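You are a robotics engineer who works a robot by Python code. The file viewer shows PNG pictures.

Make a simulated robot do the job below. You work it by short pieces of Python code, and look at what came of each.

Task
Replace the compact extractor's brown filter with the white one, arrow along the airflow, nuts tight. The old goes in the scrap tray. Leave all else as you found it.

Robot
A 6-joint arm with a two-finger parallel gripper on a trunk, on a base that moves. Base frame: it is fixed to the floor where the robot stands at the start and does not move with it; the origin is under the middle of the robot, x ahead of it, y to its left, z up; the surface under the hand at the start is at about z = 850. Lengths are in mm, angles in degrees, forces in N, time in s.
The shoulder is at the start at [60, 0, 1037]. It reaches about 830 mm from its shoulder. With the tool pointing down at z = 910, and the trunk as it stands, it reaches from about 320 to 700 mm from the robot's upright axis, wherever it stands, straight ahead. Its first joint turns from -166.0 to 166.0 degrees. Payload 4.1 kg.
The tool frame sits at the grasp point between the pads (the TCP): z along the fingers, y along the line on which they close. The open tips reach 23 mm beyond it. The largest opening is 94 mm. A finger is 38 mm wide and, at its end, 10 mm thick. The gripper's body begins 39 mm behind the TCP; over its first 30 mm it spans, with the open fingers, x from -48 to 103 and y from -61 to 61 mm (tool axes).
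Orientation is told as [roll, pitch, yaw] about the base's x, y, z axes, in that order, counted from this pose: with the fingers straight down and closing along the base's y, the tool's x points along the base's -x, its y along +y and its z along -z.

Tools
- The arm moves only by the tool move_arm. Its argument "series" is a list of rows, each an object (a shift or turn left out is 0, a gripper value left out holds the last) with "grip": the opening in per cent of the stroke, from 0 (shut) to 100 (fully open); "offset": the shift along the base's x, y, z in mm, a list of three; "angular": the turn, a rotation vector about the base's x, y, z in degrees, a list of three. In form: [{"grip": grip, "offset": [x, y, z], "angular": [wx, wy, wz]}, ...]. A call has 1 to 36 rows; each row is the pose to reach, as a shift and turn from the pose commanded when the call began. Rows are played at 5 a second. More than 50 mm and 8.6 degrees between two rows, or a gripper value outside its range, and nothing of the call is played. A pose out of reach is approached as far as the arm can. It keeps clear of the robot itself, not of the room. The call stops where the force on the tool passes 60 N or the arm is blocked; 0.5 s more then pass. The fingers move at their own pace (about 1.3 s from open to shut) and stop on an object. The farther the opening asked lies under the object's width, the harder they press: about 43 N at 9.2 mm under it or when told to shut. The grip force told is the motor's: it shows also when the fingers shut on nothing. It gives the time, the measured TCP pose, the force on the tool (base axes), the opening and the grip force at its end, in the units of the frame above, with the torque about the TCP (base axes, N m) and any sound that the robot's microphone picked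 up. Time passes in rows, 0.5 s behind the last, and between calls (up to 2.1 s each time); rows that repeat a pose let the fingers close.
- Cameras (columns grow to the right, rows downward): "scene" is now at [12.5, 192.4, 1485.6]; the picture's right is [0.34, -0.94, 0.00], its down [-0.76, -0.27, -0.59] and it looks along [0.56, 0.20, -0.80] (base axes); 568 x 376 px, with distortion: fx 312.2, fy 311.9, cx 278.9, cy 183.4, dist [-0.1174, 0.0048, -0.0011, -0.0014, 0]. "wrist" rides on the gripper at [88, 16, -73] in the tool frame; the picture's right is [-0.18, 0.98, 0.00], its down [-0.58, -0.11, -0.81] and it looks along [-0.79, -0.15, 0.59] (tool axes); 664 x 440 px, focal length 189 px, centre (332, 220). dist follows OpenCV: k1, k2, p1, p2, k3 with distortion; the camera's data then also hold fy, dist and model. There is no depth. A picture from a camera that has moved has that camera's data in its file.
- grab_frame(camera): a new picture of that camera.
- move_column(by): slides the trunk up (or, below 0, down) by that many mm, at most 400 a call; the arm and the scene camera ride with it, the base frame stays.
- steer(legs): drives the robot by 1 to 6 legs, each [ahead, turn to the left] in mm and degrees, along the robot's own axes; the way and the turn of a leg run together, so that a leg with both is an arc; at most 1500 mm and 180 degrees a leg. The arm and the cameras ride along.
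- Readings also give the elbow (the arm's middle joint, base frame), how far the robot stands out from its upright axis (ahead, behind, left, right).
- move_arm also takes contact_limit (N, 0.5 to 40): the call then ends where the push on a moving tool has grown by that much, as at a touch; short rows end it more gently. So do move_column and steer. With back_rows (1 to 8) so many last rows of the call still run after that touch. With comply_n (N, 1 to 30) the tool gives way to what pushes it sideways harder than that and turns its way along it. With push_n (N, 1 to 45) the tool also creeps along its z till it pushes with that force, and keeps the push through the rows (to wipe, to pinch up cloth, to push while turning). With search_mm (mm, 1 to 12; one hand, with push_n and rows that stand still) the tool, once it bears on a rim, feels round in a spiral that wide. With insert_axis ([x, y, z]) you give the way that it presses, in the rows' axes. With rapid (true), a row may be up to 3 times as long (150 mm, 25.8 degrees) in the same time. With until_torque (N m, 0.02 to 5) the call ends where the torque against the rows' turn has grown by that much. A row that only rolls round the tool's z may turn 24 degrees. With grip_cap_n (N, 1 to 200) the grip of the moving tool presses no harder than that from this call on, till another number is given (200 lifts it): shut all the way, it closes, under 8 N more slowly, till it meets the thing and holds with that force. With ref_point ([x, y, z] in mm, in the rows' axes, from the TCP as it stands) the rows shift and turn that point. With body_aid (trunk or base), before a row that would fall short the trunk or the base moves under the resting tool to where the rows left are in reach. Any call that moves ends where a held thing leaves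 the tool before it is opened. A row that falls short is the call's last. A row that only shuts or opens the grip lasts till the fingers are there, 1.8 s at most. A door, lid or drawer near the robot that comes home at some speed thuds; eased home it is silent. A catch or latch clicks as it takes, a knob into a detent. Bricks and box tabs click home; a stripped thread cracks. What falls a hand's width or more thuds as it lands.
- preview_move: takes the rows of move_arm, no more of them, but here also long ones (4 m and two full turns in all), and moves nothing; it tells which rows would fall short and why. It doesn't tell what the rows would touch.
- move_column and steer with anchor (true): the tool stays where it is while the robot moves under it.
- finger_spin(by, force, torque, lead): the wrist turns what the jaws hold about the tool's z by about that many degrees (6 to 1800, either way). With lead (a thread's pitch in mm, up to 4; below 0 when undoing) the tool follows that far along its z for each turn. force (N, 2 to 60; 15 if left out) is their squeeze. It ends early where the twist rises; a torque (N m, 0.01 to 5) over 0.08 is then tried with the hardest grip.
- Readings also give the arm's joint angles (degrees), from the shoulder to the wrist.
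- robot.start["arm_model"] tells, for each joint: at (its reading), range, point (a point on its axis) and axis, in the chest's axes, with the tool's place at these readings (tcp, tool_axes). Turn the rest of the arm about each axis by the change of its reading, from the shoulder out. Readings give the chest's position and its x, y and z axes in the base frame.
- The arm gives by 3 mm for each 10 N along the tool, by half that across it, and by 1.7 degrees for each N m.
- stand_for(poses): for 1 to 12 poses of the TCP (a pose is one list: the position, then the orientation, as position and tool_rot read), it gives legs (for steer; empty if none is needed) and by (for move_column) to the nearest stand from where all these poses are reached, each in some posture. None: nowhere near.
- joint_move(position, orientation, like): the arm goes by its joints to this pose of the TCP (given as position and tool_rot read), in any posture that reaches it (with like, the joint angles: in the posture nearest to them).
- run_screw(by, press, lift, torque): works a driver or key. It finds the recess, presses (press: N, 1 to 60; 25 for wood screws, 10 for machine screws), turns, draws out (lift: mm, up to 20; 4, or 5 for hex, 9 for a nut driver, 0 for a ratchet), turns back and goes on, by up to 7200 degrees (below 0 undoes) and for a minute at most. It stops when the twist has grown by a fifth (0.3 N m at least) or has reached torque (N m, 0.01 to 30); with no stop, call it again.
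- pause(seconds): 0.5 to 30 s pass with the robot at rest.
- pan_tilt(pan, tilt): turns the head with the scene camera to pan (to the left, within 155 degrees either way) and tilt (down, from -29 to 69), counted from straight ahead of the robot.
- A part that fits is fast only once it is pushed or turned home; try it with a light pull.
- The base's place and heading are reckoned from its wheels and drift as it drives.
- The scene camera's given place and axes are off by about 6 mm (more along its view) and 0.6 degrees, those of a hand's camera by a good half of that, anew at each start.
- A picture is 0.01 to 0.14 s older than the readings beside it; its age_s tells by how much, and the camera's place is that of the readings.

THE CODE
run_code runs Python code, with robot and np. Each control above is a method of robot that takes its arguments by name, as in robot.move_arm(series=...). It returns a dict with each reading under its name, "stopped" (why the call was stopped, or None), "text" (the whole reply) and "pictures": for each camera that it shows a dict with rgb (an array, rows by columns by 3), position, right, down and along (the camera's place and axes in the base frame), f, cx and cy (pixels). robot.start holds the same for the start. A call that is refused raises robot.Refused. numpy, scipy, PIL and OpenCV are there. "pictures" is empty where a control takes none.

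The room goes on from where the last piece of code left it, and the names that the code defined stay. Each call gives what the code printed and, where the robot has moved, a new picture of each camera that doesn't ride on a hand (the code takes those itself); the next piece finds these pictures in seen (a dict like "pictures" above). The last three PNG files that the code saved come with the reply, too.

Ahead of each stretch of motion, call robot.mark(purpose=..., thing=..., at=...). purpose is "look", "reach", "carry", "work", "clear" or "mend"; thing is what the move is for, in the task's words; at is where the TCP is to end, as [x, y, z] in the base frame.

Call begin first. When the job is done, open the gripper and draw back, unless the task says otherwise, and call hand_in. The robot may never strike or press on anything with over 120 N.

Request:
begin()

```text
The code runs in /workdir/runs/start0.
time: 0.0
position: [385.9, -136.0, 1128.4]
tool_rot: [0.0, -0.1, 0.1]
wrist_force: [0.6, -1.5, -0.2]
torque: [0.03, -0.01, 0.02]
finger_gap: 94.1
grasp_force: 0.0
joint angles: [22.6, -3.6, 0.0, 107.3, 0.0, 76.4, -22.6]
elbow: [74.1, -4.6, 1349.2]
trunk travel left (down, up): [-467.0, 123.0]
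robot x, y, heading: [0.8, 0.7, -0.0]
stands out: [434.0, 255.0, 299.0, 268.0]
chest position: [0.4, -0.4, 1036.3]
chest axes: [[1.0, 0.0, 0.0], [0.0, 1.0, 0.0], [0.0, 0.0, 1.0]]
head pan, tilt: [19.7, 53.6]
at 0 s; pictures: scene
```

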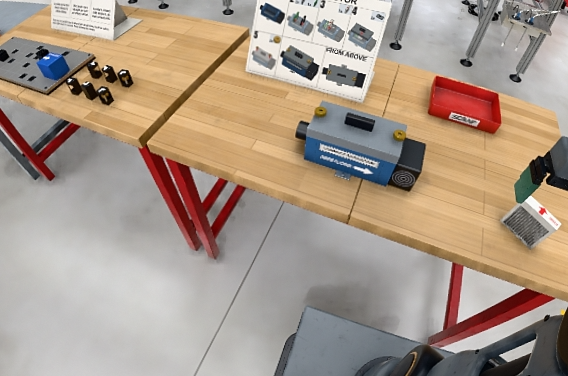

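```python
from PIL import Image
import cv2, json
print({k:(v if k!='pictures' else list(v.keys())) for k,v in robot.start.items()})
r=robot.grab_frame(camera='scene'); p=r['pictures']['scene']
print({k:v for k,v in p.items() if k!='rgb'})
def save(p,name,box=None,s=2):
    im=Image.fromarray(np.asarray(p['rgb']).astype('uint8'))
    if box: im=im.crop(box)
    im=im.resize((int(im.width*s),int(im.height*s)),Image.LANCZOS); im.save(name)
save(p,'a.png',s=3)
save(p,'b.png',box=(230,0,440,210),s=6)
S0=p
w=robot.grab_frame(camera='wrist')['pictures']['wrist']; save(w,'c.png'); W0=w
print({k:v for k,v in w.items() if k!='rgb'})
```

```text
{'stopped': None, 'text': 'time: 0.0\nposition: [385.9, -136.0, 1128.4]\ntool_rot: [0.0, -0.1, 0.1]\nwrist_force: [0.6, -1.5, -0.2]\ntorque: [0.03, -0.01, 0.02]\nfinger_gap: 94.1\ngrasp_force: 0.0\njoint angles: [22.6, -3.6, 0.0, 107.3, 0.0, 76.4, -22.6]\nelbow: [74.1, -4.6, 1349.2]\ntrunk travel left (down, up): [-467.0, 123.0]\nrobot x, y, heading: [0.8, 0.7, -0.0]\nstands out: [434.0, 255.0, 299.0, 268.0]\nchest position: [0.4, -0.4, 1036.3]\nchest axes: [[1.0, 0.0, 0.0], [0.0, 1.0, 0.0], [0.0, 0.0, 1.0]]\nhead pan, tilt: [19.7, 53.6]', 'time': 0.0, 'position': [385.9, -136.0, 1128.4], 'tool_rot': [0.0, -0.1, 0.1], 'wrist_force': [0.6, -1.5, -0.2], 'torque': [0.03, -0.01, 0.02], 'finger_gap': 94.1, 'grasp_force': 0.0, 'joint angles': [22.6, -3.6, 0.0, 107.3, 0.0, 76.4, -22.6], 'elbow': [74.1, -4.6, 1349.2], 'trunk travel left (down, up)': [-467.0, 123.0], 'robot x, y, heading': [0.8, 0.7, -0.0], 'stands out': [434.0, 255.0, 299.0, 268.0], 'chest position': [0.4, -0.4, 1036.3], 'chest axes': [[1.0, 0.0, 0.0], [0.0, 1.0, 0.0], [0.0, 0.0, 1.0]], 'head pan, tilt': [19.7, 53.6], 'pictures': ['scene', 'wrist'], 'arm_model': {'at': [22.58, -3.64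, 0.0, 107.26, 0.0, 76.38, -22.58], 'range': [[-164.0, 164.0], [-84.0, 118.0], [0.0, 0.0], [2.0, 147.0], [-164.0, 164.0], [-115.0, 115.0], [-172.0, 172.0]], 'point': [[60.0, 0.0, -160.8], [60.0, 0.0, 0.1], [54.5, 2.2, 93.5], [75.1, -6.3, 313.9], [179.7, -49.8, 323.7], [385.3, -135.3, 269.8], [385.3, -135.3, 199.8]], 'axis': [[0.0, 0.0, -1.0], [0.384, 0.9233, 0.0], [0.0, 0.0, 0.0], [0.384, 0.9233, 0.0], [0.8974, -0.3732, -0.2356], [0.384, 0.9234, 0.0], [-0.0001, 0.0, -1.0]], 'slides': [False, False, False, False, False, False, False], 'tcp': [385.2, -135.3, 92.8], 'tool_axes': [[-1.0, 0.0, 0.0001], [0.0, 1.0, 0.0], [-0.0001, 0.0, -1.0]]}}
{'position': array([  12.5,  192.4, 1485.6]), 'right': array([ 0.3363, -0.9418,  0.    ]), 'down': array([-0.758 , -0.2707, -0.5935]), 'along': array([ 0.5589,  0.1996, -0.8048]), 'f': 312.2, 'cx': 278.9, 'cy': 183.4, 'fy': 311.9, 'dist': array([-0.1174,  0.0048, -0.0011, -0.0014,  0.    ]), 'model': 'radial', 'age_s': 0.022}
{'position': array([ 297.3, -118.8, 1201.4]), 'right': array([0.1821, 0.9833, 0.0016]), 'down': array([ 0.5807, -0.109 ,  0.8068]), 'along': array([ 0.7935, -0.146 , -0.5909]), 'f': 189.2, 'cx': 332.0, 'cy': 220.0, 'age_s': 0.05}
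at 0 s; pictures: a.png, b.png, c.png
```

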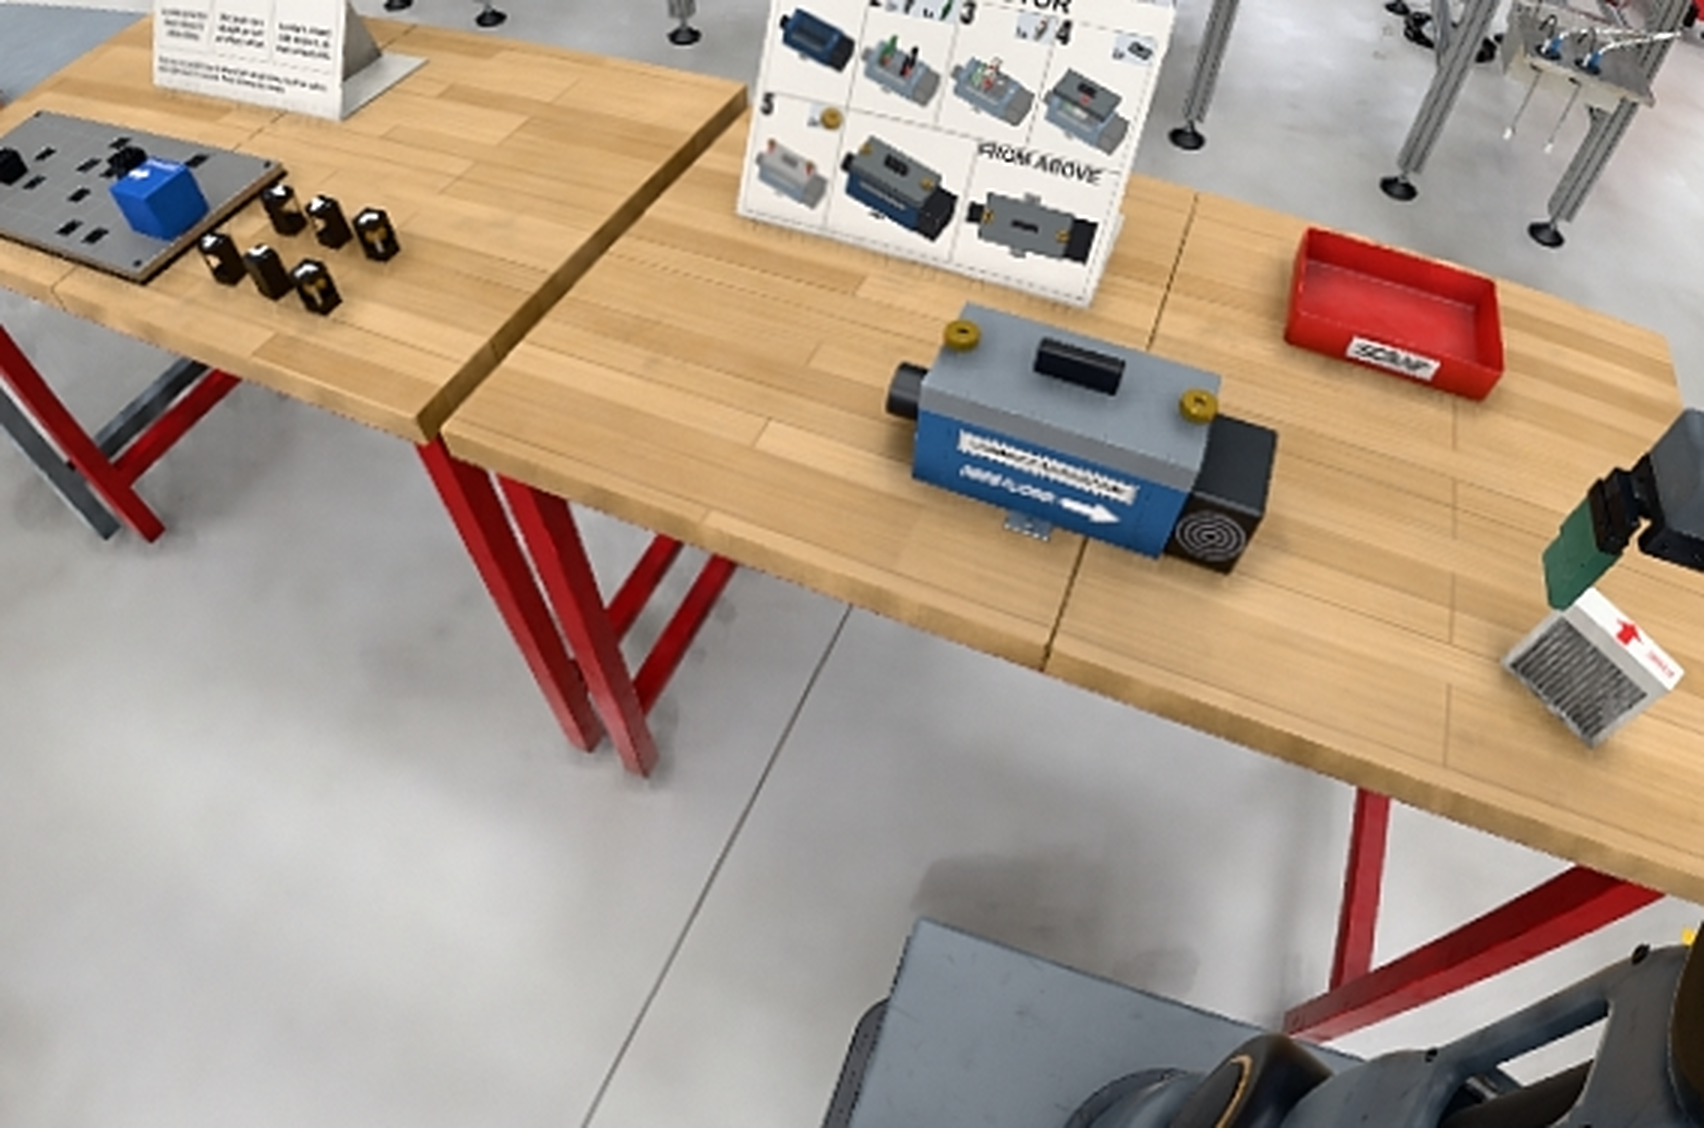

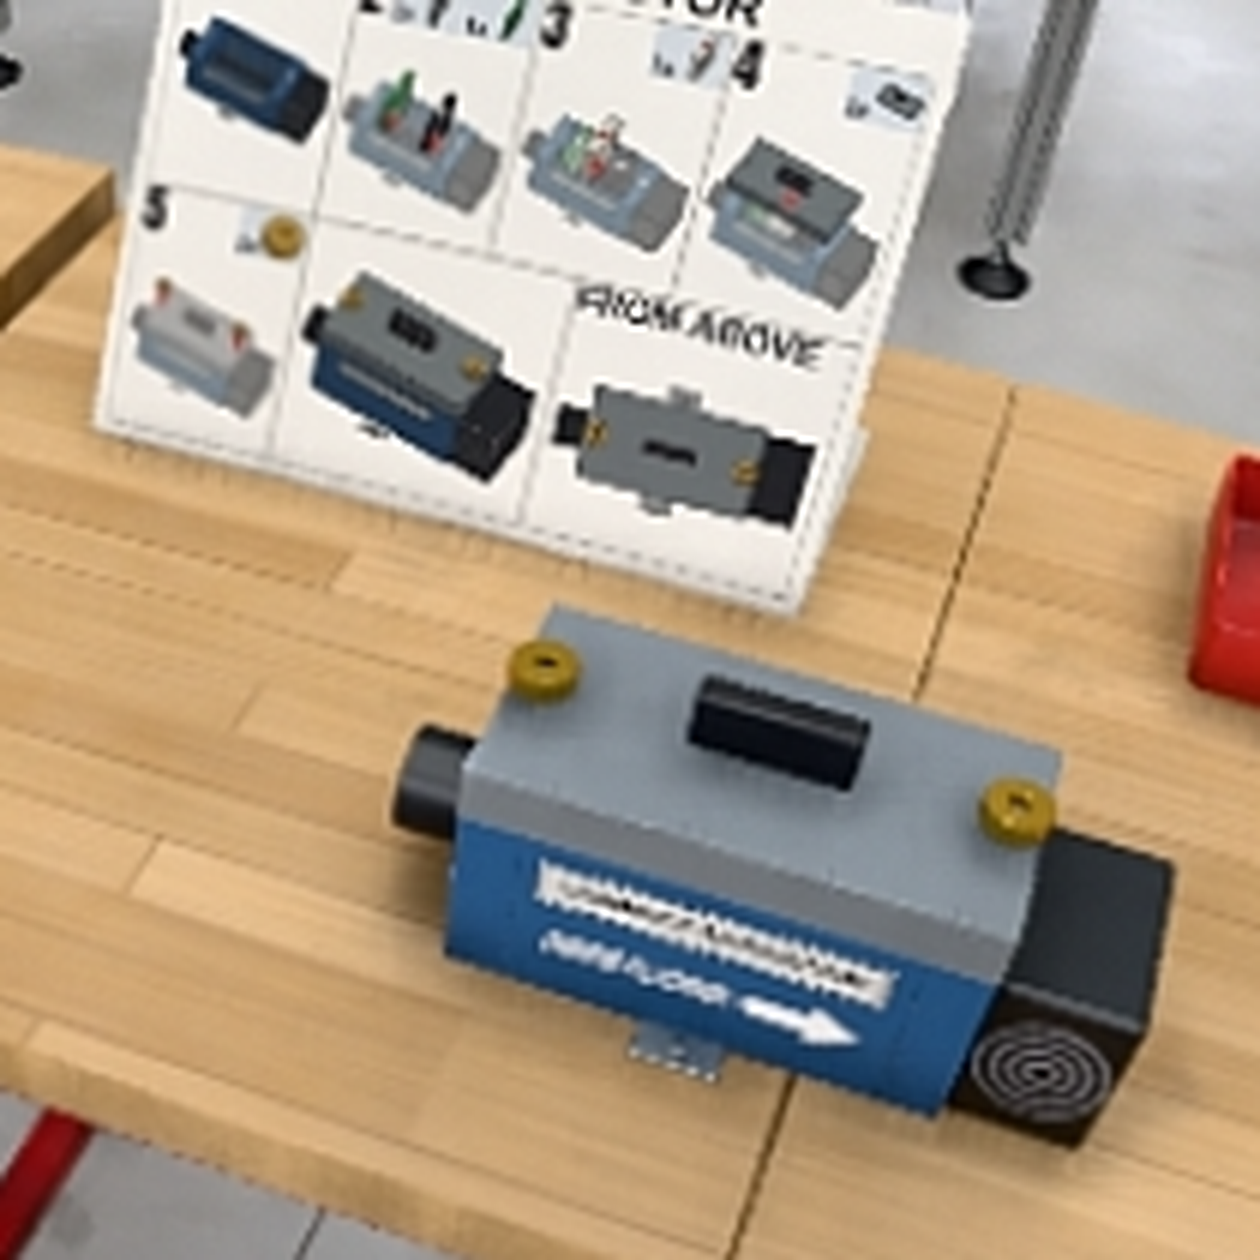

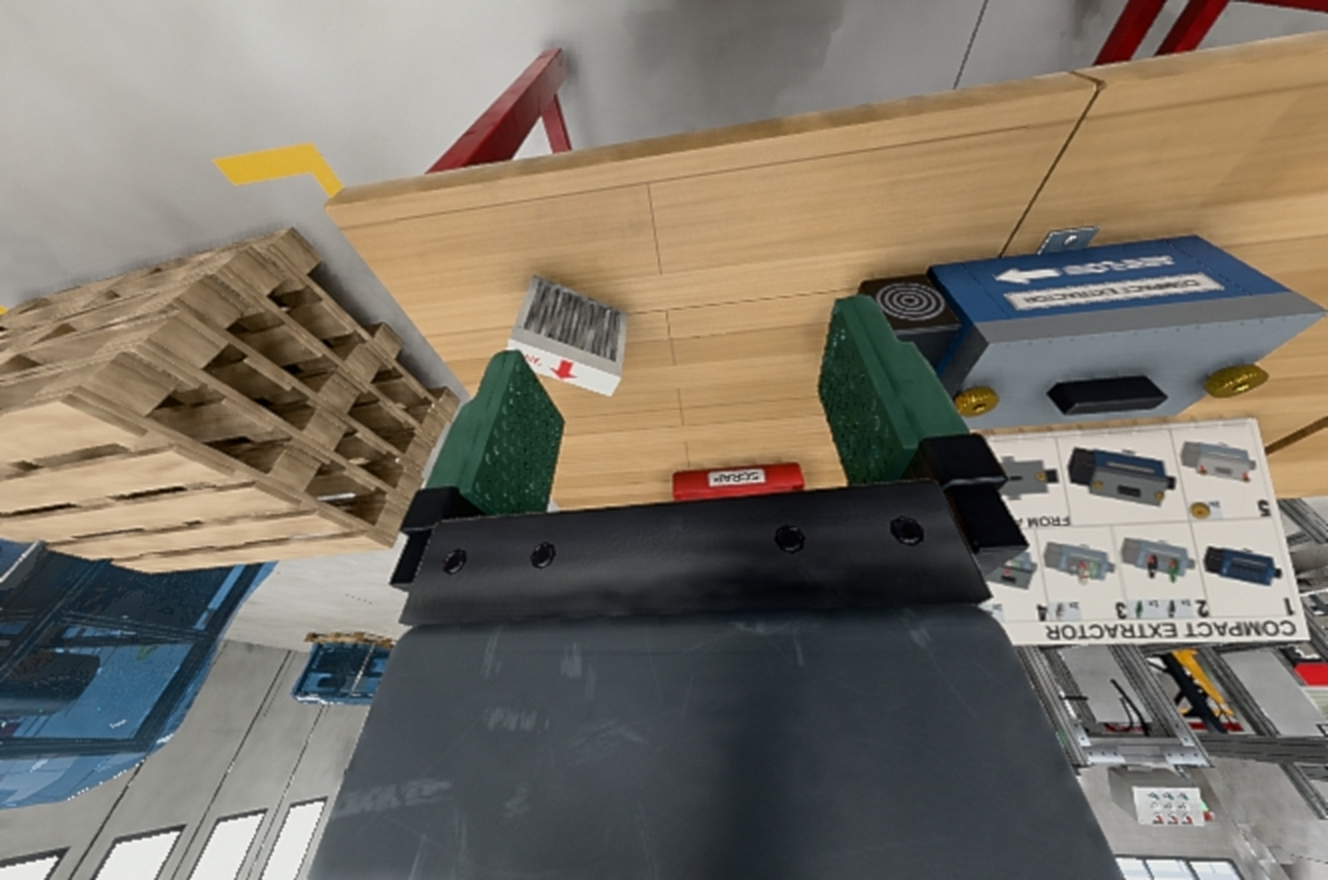

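```python
def ray(p,u,v):
    fy=p.get('fy',p['f'])
    if 'dist' in p:
        K=np.array([[p['f'],0,p['cx']],[0,fy,p['cy']],[0,0,1]])
        x,y=cv2.undistortPointsIter(np.array([[[u,v]]],float),K,np.array(p['dist'],float),None,None,(3,100,1e-9))[0,0]
    else: x,y=(u-p['cx'])/p['f'],(v-p['cy'])/fy
    d=np.array(p['right'])*x+np.array(p['down'])*y+np.array(p['along'])
    return np.array(p['position'],float),d/np.linalg.norm(d)
def onz(p,u,v,z):
    o,d=ray(p,u,v); return o+d*(z-o[2])/d[2]
def proj(p,P):
    q=np.array(P,float)-p['position']; z=q@p['along']; x=q@p['right']/z; y=q@p['down']/z
    if 'dist' in p:
        k1,k2,p1,p2,k3=p['dist']; r2=x*x+y*y; k=1+k1*r2+k2*r2*r2
        x,y=x*k+2*p1*x*y+p2*(r2+2*x*x), y*k+p1*(r2+2*y*y)+2*p2*x*y
    return np.array([p['cx']+p['f']*x,p['cy']+p.get('fy',p['f'])*y]).T
def tri(*obs):
    A=np.zeros((3,3));b=np.zeros(3);R=[]
    for p,u,v in obs:
        o,d=ray(p,u,v); M=np.eye(3)-np.outer(d,d);A+=M;b+=M@o;R.append((o,M))
    X=np.linalg.solve(A,b); return X.round(1),[round(float(np.linalg.norm(M@(X-o))),1) for o,M in R]
np.set_printoptions(suppress=True,precision=2)
print('nutL',tri((S0,320.3,111),(W0,617.5,190)))
print('nutR',tri((S0,399.2,134.6),(W0,488,200.5)))
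print('lid corner FL',tri((S0,307.8,126.8),(W0,661,156.5)))
print('body bottom FR',tri((S0,385.5,186),(W0,464,133)))
print('body bottom FL',tri((S0,304,158.5),(W0,598,118)))
print('arrow',tri((S0,542.5,210.3),(W0,282.5,185)))
robot.mark(purpose='look',thing='compact extractor and its card',at=[385.9,-136,1128.4])
r=robot.pan_tilt(pan=-6,tilt=42)
S1=robot.grab_frame(camera='scene')['pictures']['scene']
save(S1,'a.png',s=3)
```

```text
nutL (array([597.3, 295.3, 984.1]), [2.3, 2.3])
nutR (array([586.4, 101.7, 982.7]), [1.1, 1.1])
lid corner FL (array([544.8, 310.7, 972.8]), [2.7, 2.7])
body bottom FR (array([530.9,  92.1, 858. ]), [0.0, 0.0])
body bottom FL (array([543.1, 311.8, 862.1]), [1.3, 1.3])
arrow (array([ 500.3, -241.6,  963.6]), [1.5, 1.5])
at 1 s; pictures: scene, a.png
```

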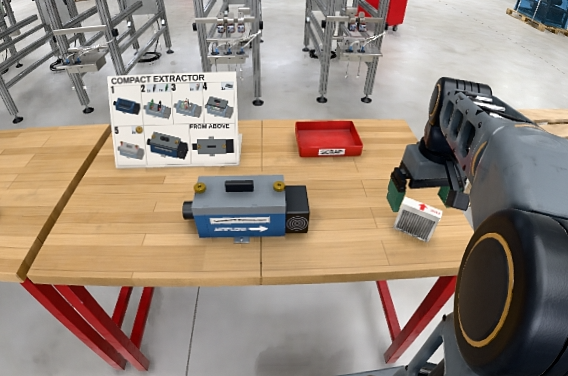

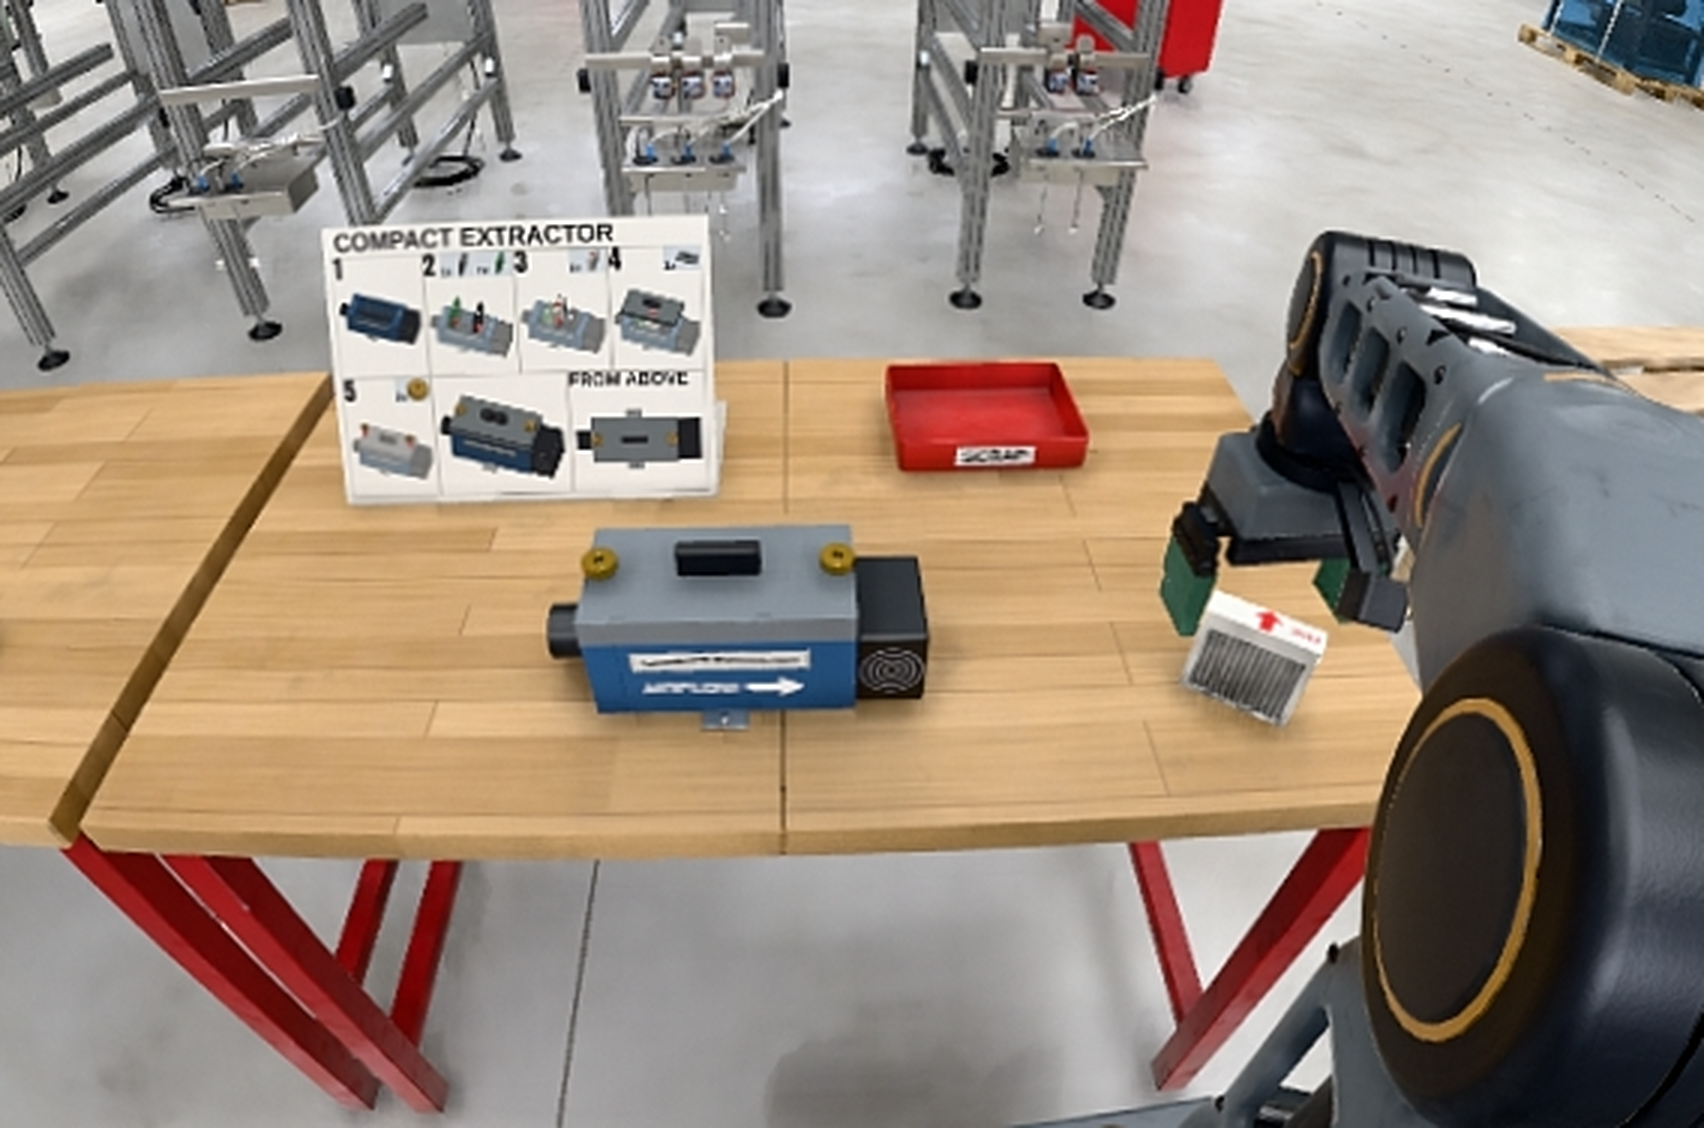

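```python
def grab(cam,n=6):
    ps=[robot.grab_frame(camera=cam)['pictures'][cam] for _ in range(n)]
    p=dict(ps[-1]); p['rgb']=np.mean([np.asarray(q['rgb'],float) for q in ps],0); return p
S1=grab('scene'); W0=grab('wrist')
print({k:v for k,v in S1.items() if k!='rgb'})
save(S1,'a.png',box=(100,65,250,175),s=9)
save(S1,'b.png',box=(170,160,330,260),s=9)
save(W0,'c.png',box=(420,100,664,330),s=6)
```

```text
{'position': array([  27.5,  157.4, 1502.3]), 'right': array([-0.1 , -0.99,  0.  ]), 'down': array([-0.67,  0.07, -0.74]), 'along': array([ 0.74, -0.08, -0.67]), 'f': 312.2, 'cx': 278.9, 'cy': 183.4, 'fy': 311.9, 'dist': array([-0.12,  0.  , -0.  , -0.  ,  0.  ]), 'model': 'radial', 'age_s': 0.028}
at 1 s; pictures: a.png, b.png, c.png
```

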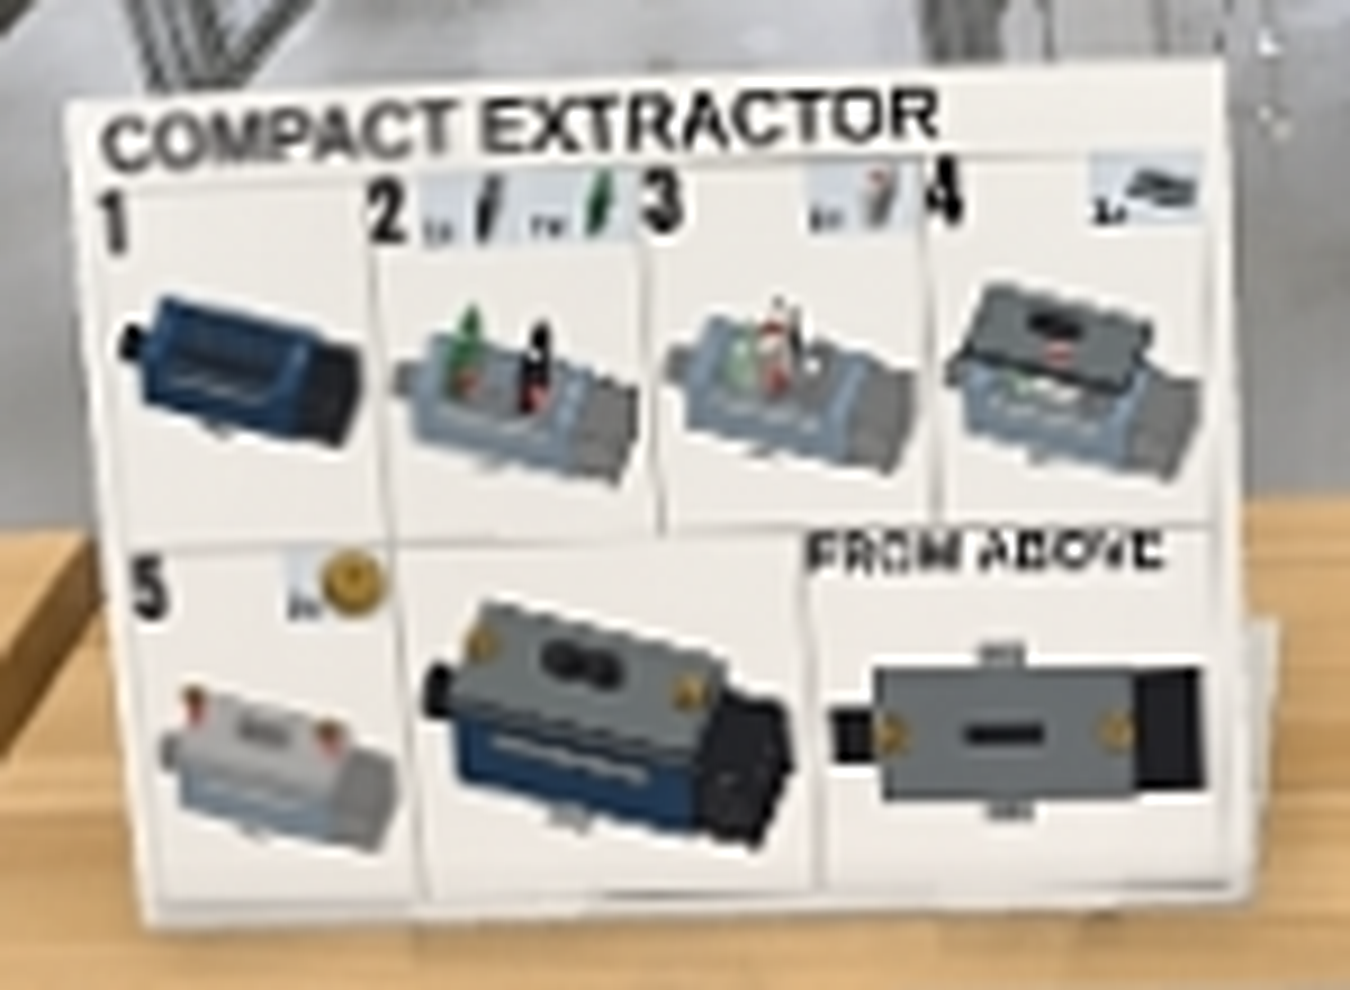

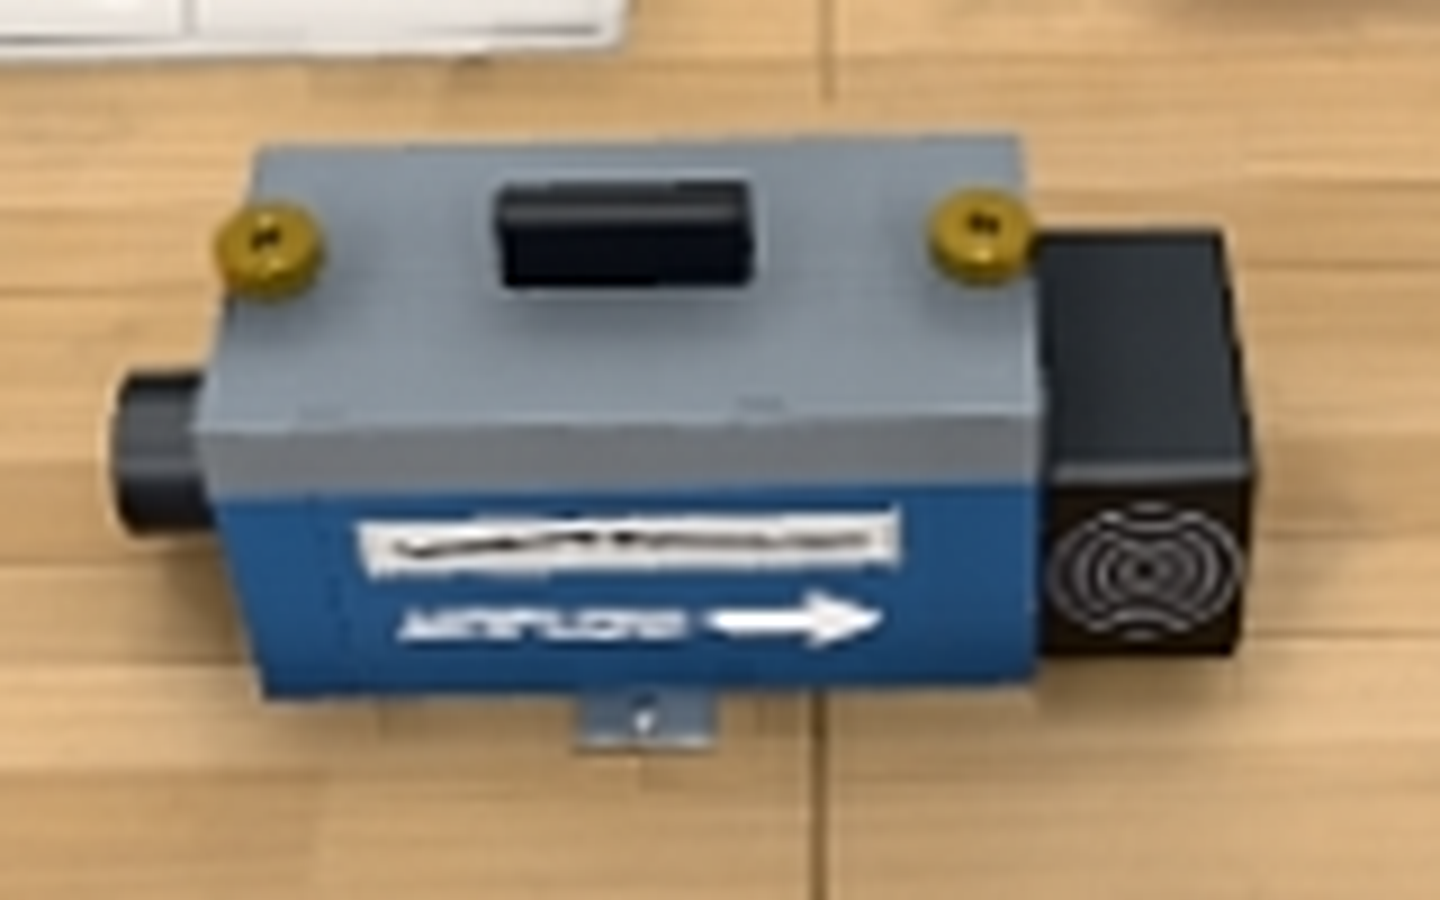

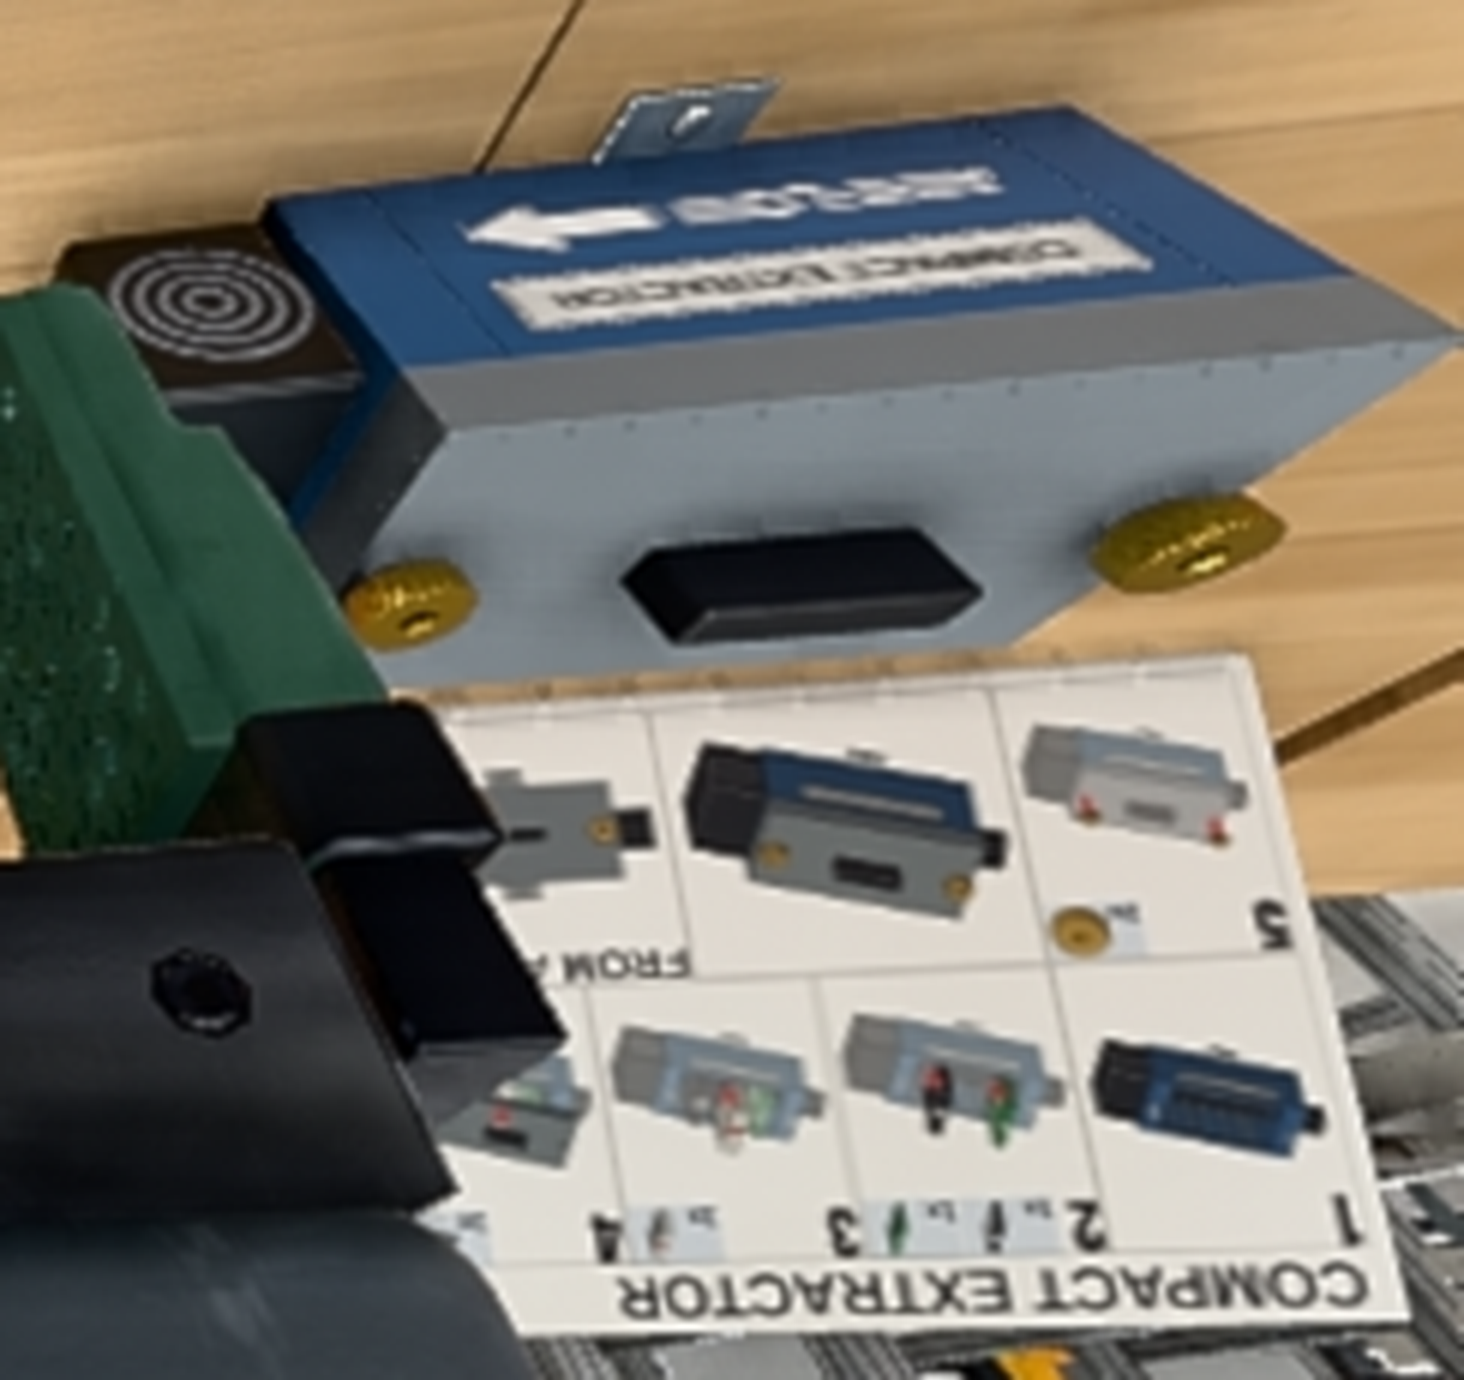

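```python
s1=lambda X,Y:(S1,170+X/9,160+Y/9)
w0=lambda X,Y:(W0,420+X/6,100+Y/6)
for n,a,b in [('nutL',(268,237),(1205,565)),('nutR',(985,222),(418,622)),('lidFL',(195,432),(1464,335)),('lidFR',(1043,412),(447,432)),('lidbotFL',(212,500),(1355,275)),('lidbotFR',(1040,480),(405,370)),('botFL',(265,698),(1070,105)),('botFR',(1035,682),(268,203)),('screw',(645,718),(690,120)),('hTFL',(497,218),(980,590)),('hTFR',(752,212),(715,610))]:
    print(n,tri(s1(*a),w0(*b)))
for n,(u,v) in dict(FL=(898,440),FR=(1088,433),BL=(886,367),BR=(1057,363)).items(): print('tray',n,onz(S1,u/3,v/3,895))
for n,(u,v) in dict(FL=(900,470),FR=(1085,466)).items(): print('trayb',n,onz(S1,u/3,v/3,855))
for n,(u,v) in dict(cardL=(350,503),cardR=(718,495),edgeL=(85,822),edgeM=(783,828),edgeR=(1370,800)).items(): print(n,onz(S1,u/3,v/3,855))
print('label',tri((S1,995/3,456/3),(W0,368,238.5)))
save(S1,'a.png',box=(380,185,460,255),s=14)
save(W0,'b.png',box=(240,125,330,210),s=12)
print(robot.stand_for(poses=[[597,295,985,0,0,0],[586,101,985,0,0,0],[500,-241,950,0,0,60],[800,-130,960,0,0,0]]))
```

```text
nutL (array([595.5, 291.1, 993.5]), [1.8, 1.8])
nutR (array([583.7,  98.7, 992.3]), [1.5, 1.5])
lidFL (array([541.3, 308.6, 975.2]), [2.4, 2.4])
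lidFR (array([528.2,  89.2, 974.9]), [1.4, 1.4])
lidbotFL (array([541.7, 309. , 949.4]), [1.9, 1.9])
lidbotFR (array([527. ,  89.7, 950.8]), [1.0, 1.0])
botFL (array([541.8, 309.7, 864.2]), [2.3, 2.3])
botFR (array([528.3,  89.7, 865. ]), [0.2, 0.2])
screw (array([523.9, 200.9, 866.5]), [1.4, 1.4])
hTFL (array([ 586.4,  228.5, 1001.5]), [2.8, 2.8])
hTFR (array([ 578.1,  161.1, 1004.8]), [2.9, 2.9])
tray FL [873.95   1.04 895.  ]
tray FR [ 866.97 -217.37  895.  ]
tray BL [1030.75   -8.07  895.  ]
tray BR [1021.03 -225.37  895.  ]
trayb FL [870.97  -2.53 855.  ]
trayb FR [ 857.59 -218.01  855.  ]
cardL [877.63 622.81 855.  ]
cardR [846.46 204.8  855.  ]
edgeL [464.96 748.7  855.  ]
edgeM [422.65 158.73 855.  ]
edgeR [ 387.47 -325.44  855.  ]
label (array([ 836.1, -100.9,  891.4]), [1.5, 1.5])
{'stopped': None, 'text': 'legs: [[0.0, -18.4], [237.2, 0.0], [0.0, 18.4]]\nby: 100.0', 'legs': [[0.0, -18.4], [237.2, 0.0], [0.0, 18.4]], 'by': 100.0, 'pictures': {}}
at 1 s; pictures: scene, a.png, b.png
```

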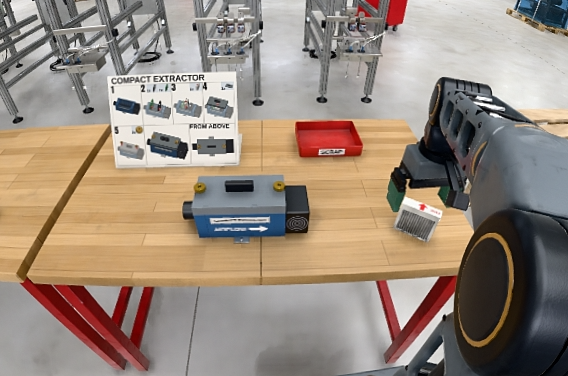

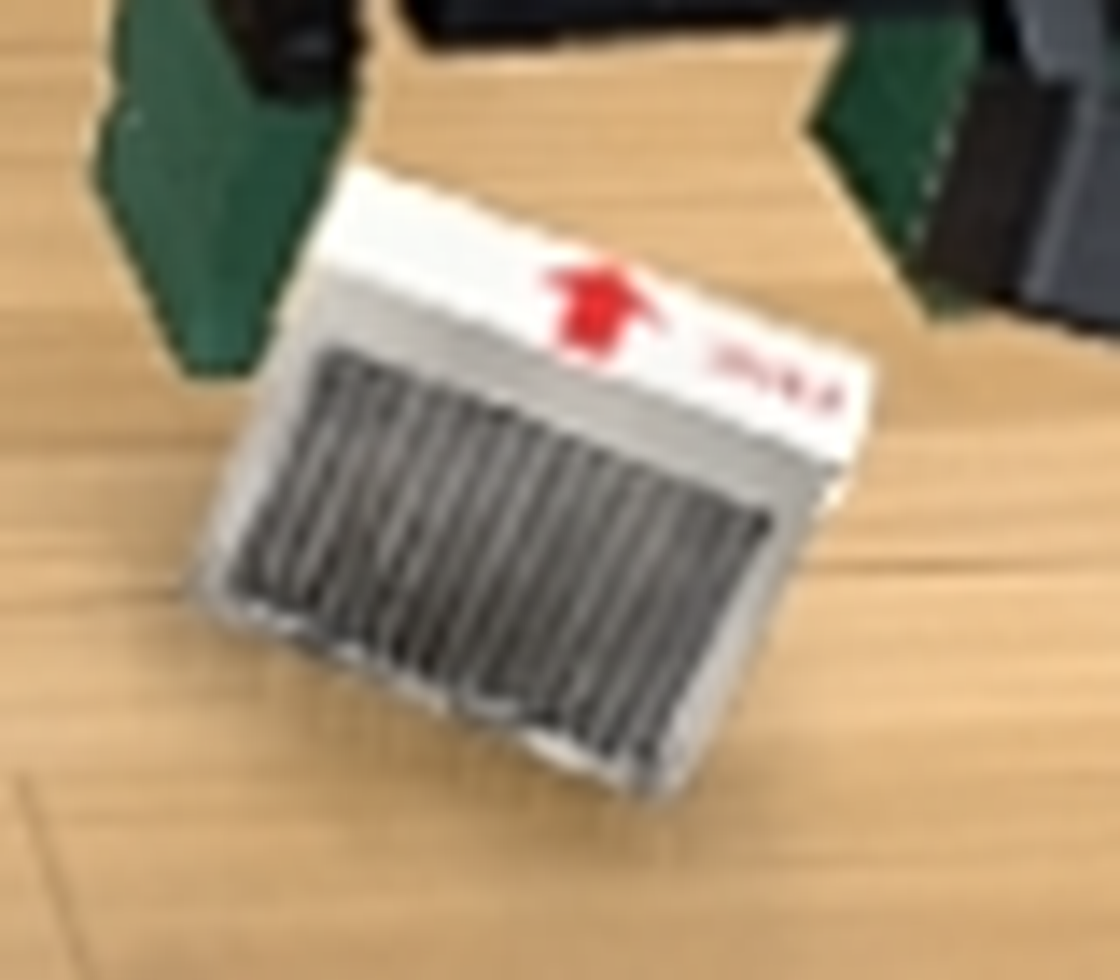

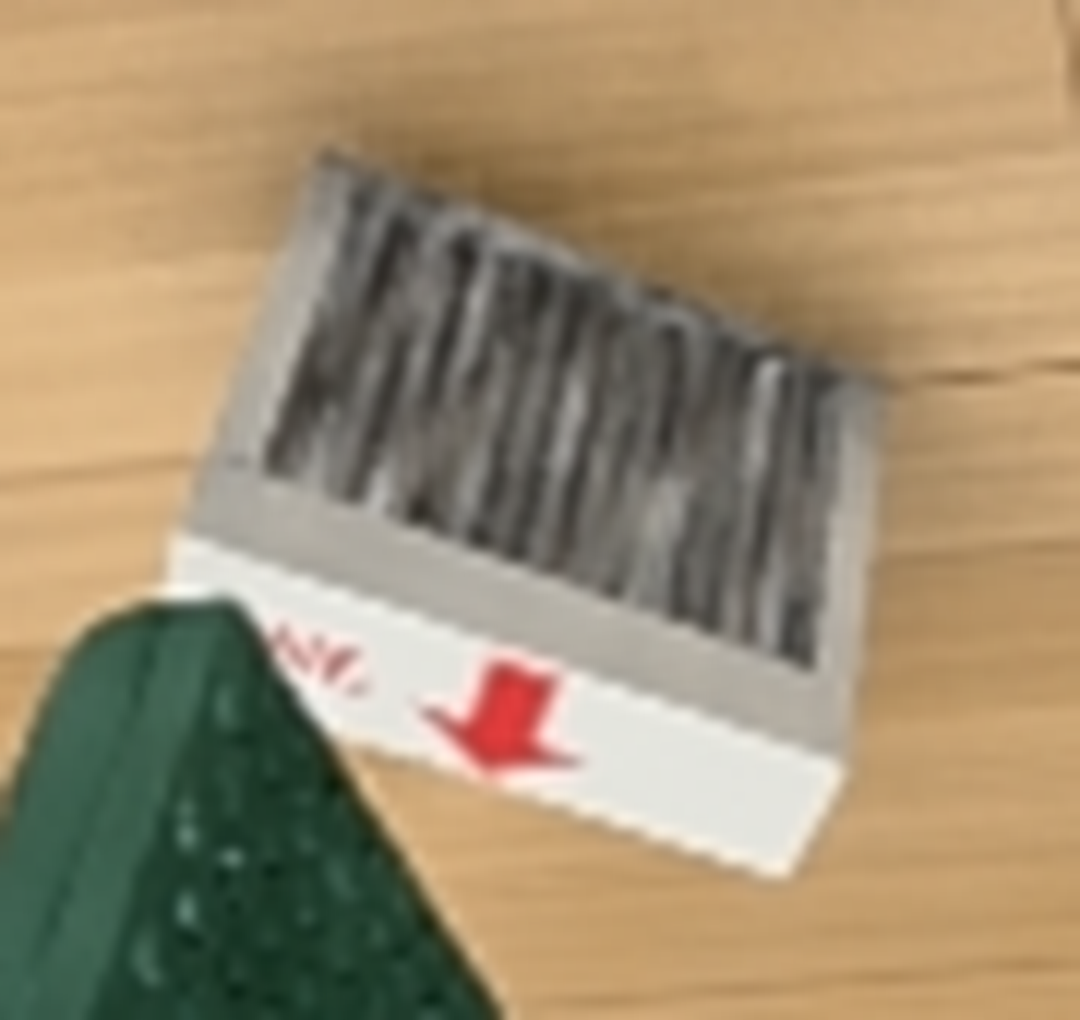

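```python
robot.mark(purpose='look',thing='room between robot and bench',at=[385.9,-136,1128.4])
r=robot.pan_tilt(pan=-35,tilt=69)
S2=grab('scene',3); save(S2,'a.png',s=3)
print(S2['position'])
```

```text
[ -12.5  133.1 1467.6]
at 3 s; pictures: scene, a.png
```

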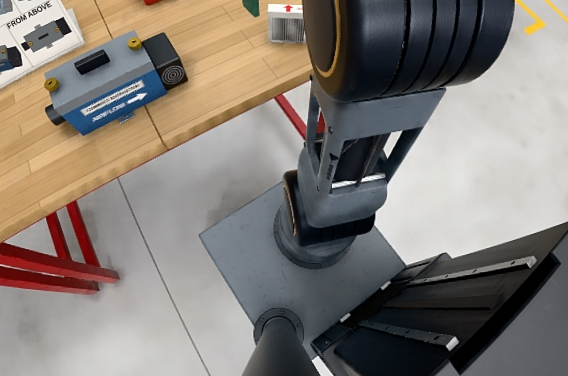

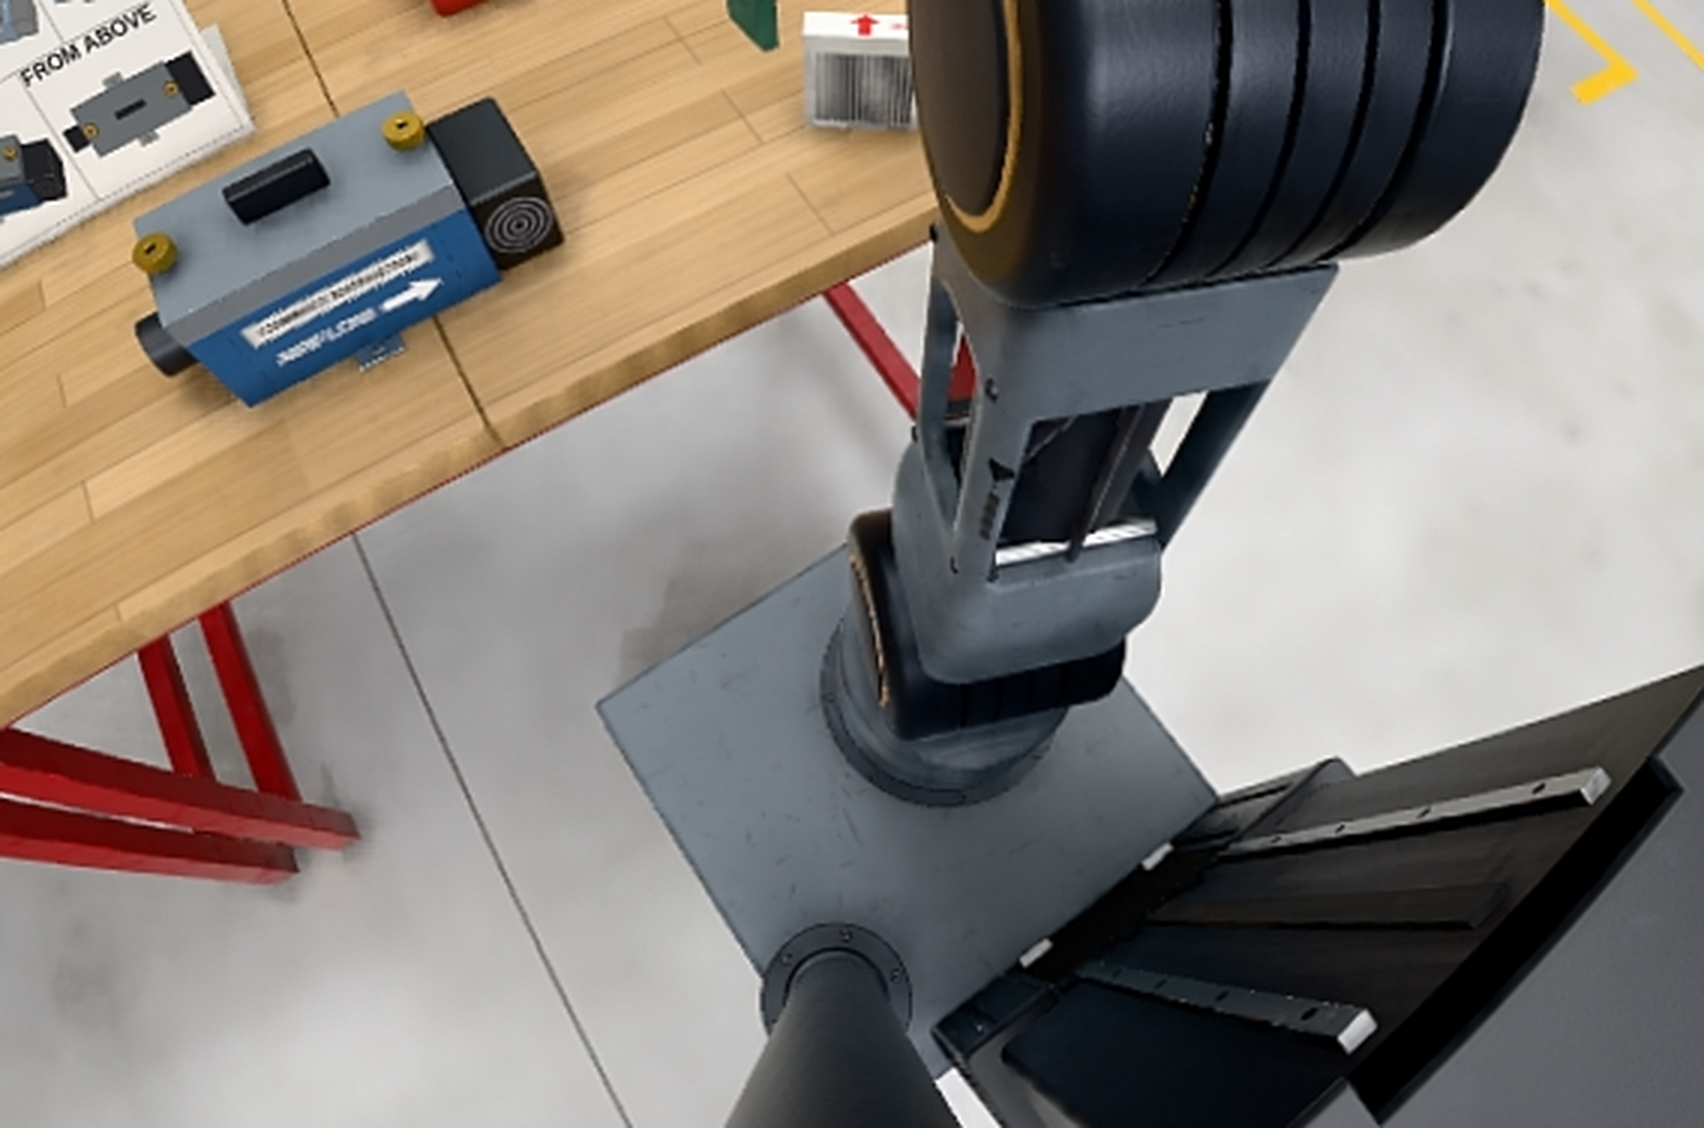

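```python
for z in (760,800,830,850,876):
    print(z,'ringL',onz(S2,821/3,690/3,z),'ringB',onz(S2,945/3,806/3,z),'ringR',onz(S2,1066/3,712/3,z),'corner',onz(S2,597/3,708/3,z),'front',onz(S2,840/3,548/3,z),'right',onz(S2,1215/3,795/3,z))
print(tri((S2,597/3,708/3),(S0,918/3,918/3)))
for u,v in [(0,690),(490,420),(930,205)]: print(onz(S2,u/3,v/3,855))
print('leg',onz(S2,355/3,838/3,0),onz(S1,1160/3,1085/3,0),onz(S1,440/3,1105/3,0))
```

```text
760 ringL [125.53  50.96 760.  ] ringB [  0.38  25.97 760.  ] ringR [  2.56 -92.75 760.  ] corner [212.08 200.48 760.  ] front [213.15 -28.45 760.  ] right [-114.45 -145.37  760.  ]
800 ringL [117.73  55.6  800.  ] ringB [ -0.35  32.03 800.  ] ringR [  1.71 -79.99 800.  ] corner [199.39 196.67 800.  ] front [200.39 -19.32 800.  ] right [-108.68 -129.63  800.  ]
830 ringL [111.88  59.09 830.  ] ringB [ -0.9   36.57 830.  ] ringR [  1.07 -70.41 830.  ] corner [189.87 193.81 830.  ] front [190.83 -12.47 830.  ] right [-104.36 -117.82  830.  ]
850 ringL [107.98  61.41 850.  ] ringB [ -1.26  39.6  850.  ] ringR [  0.65 -64.03 850.  ] corner [183.52 191.91 850.  ] front [184.45  -7.9  850.  ] right [-101.48 -109.95  850.  ]
876 ringL [102.91  64.43 876.  ] ringB [ -1.74  43.53 876.  ] ringR [  0.09 -55.73 876.  ] corner [175.27 189.43 876.  ] front [176.16  -1.97 876.  ] right [-97.73 -99.72 876.  ]
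(array([200.6, 197.1, 796. ]), [0.1, 0.1])
[447.36 569.46 855.  ]
[419.7  149.96 855.  ]
[ 391.75 -245.92  855.  ]
leg [491.02 698.97   0.  ] [ 423.36 -379.27    0.  ] [500.98 708.85   0.  ]
at 3 s; pictures: none, as the robot has not moved
```

```python
from scipy.spatial.transform import Rotation as Rot, Slerp
R0=np.diag([-1.,1,-1])
def Rm(rpy): return Rot.from_euler('xyz',rpy,degrees=True)
for z in (850,864):
    print(z,onz(W0,328/2,208/2,z),onz(W0,1100/2,85/2,z),onz(W0,700/2,150/2,z))
print(tri((W0,550,42.5),(S1,783/3,828/3),(S2,488/3,422/3),(S0,1048/3,650/3)))
save(W0,'a.png',box=(150,0,664,130),s=3)
```

```text
850 [ 386.43 -426.7   850.  ] [416.99 165.57 850.  ] [ 403.59 -109.79  850.  ]
864 [ 382.87 -414.43  864.  ] [412.22 154.24 864.  ] [ 399.35 -110.15  864.  ]
(array([414.6, 157.1, 860.7]), [1.2, 4.2, 5.3, 4.8])
at 3 s; pictures: a.png
```

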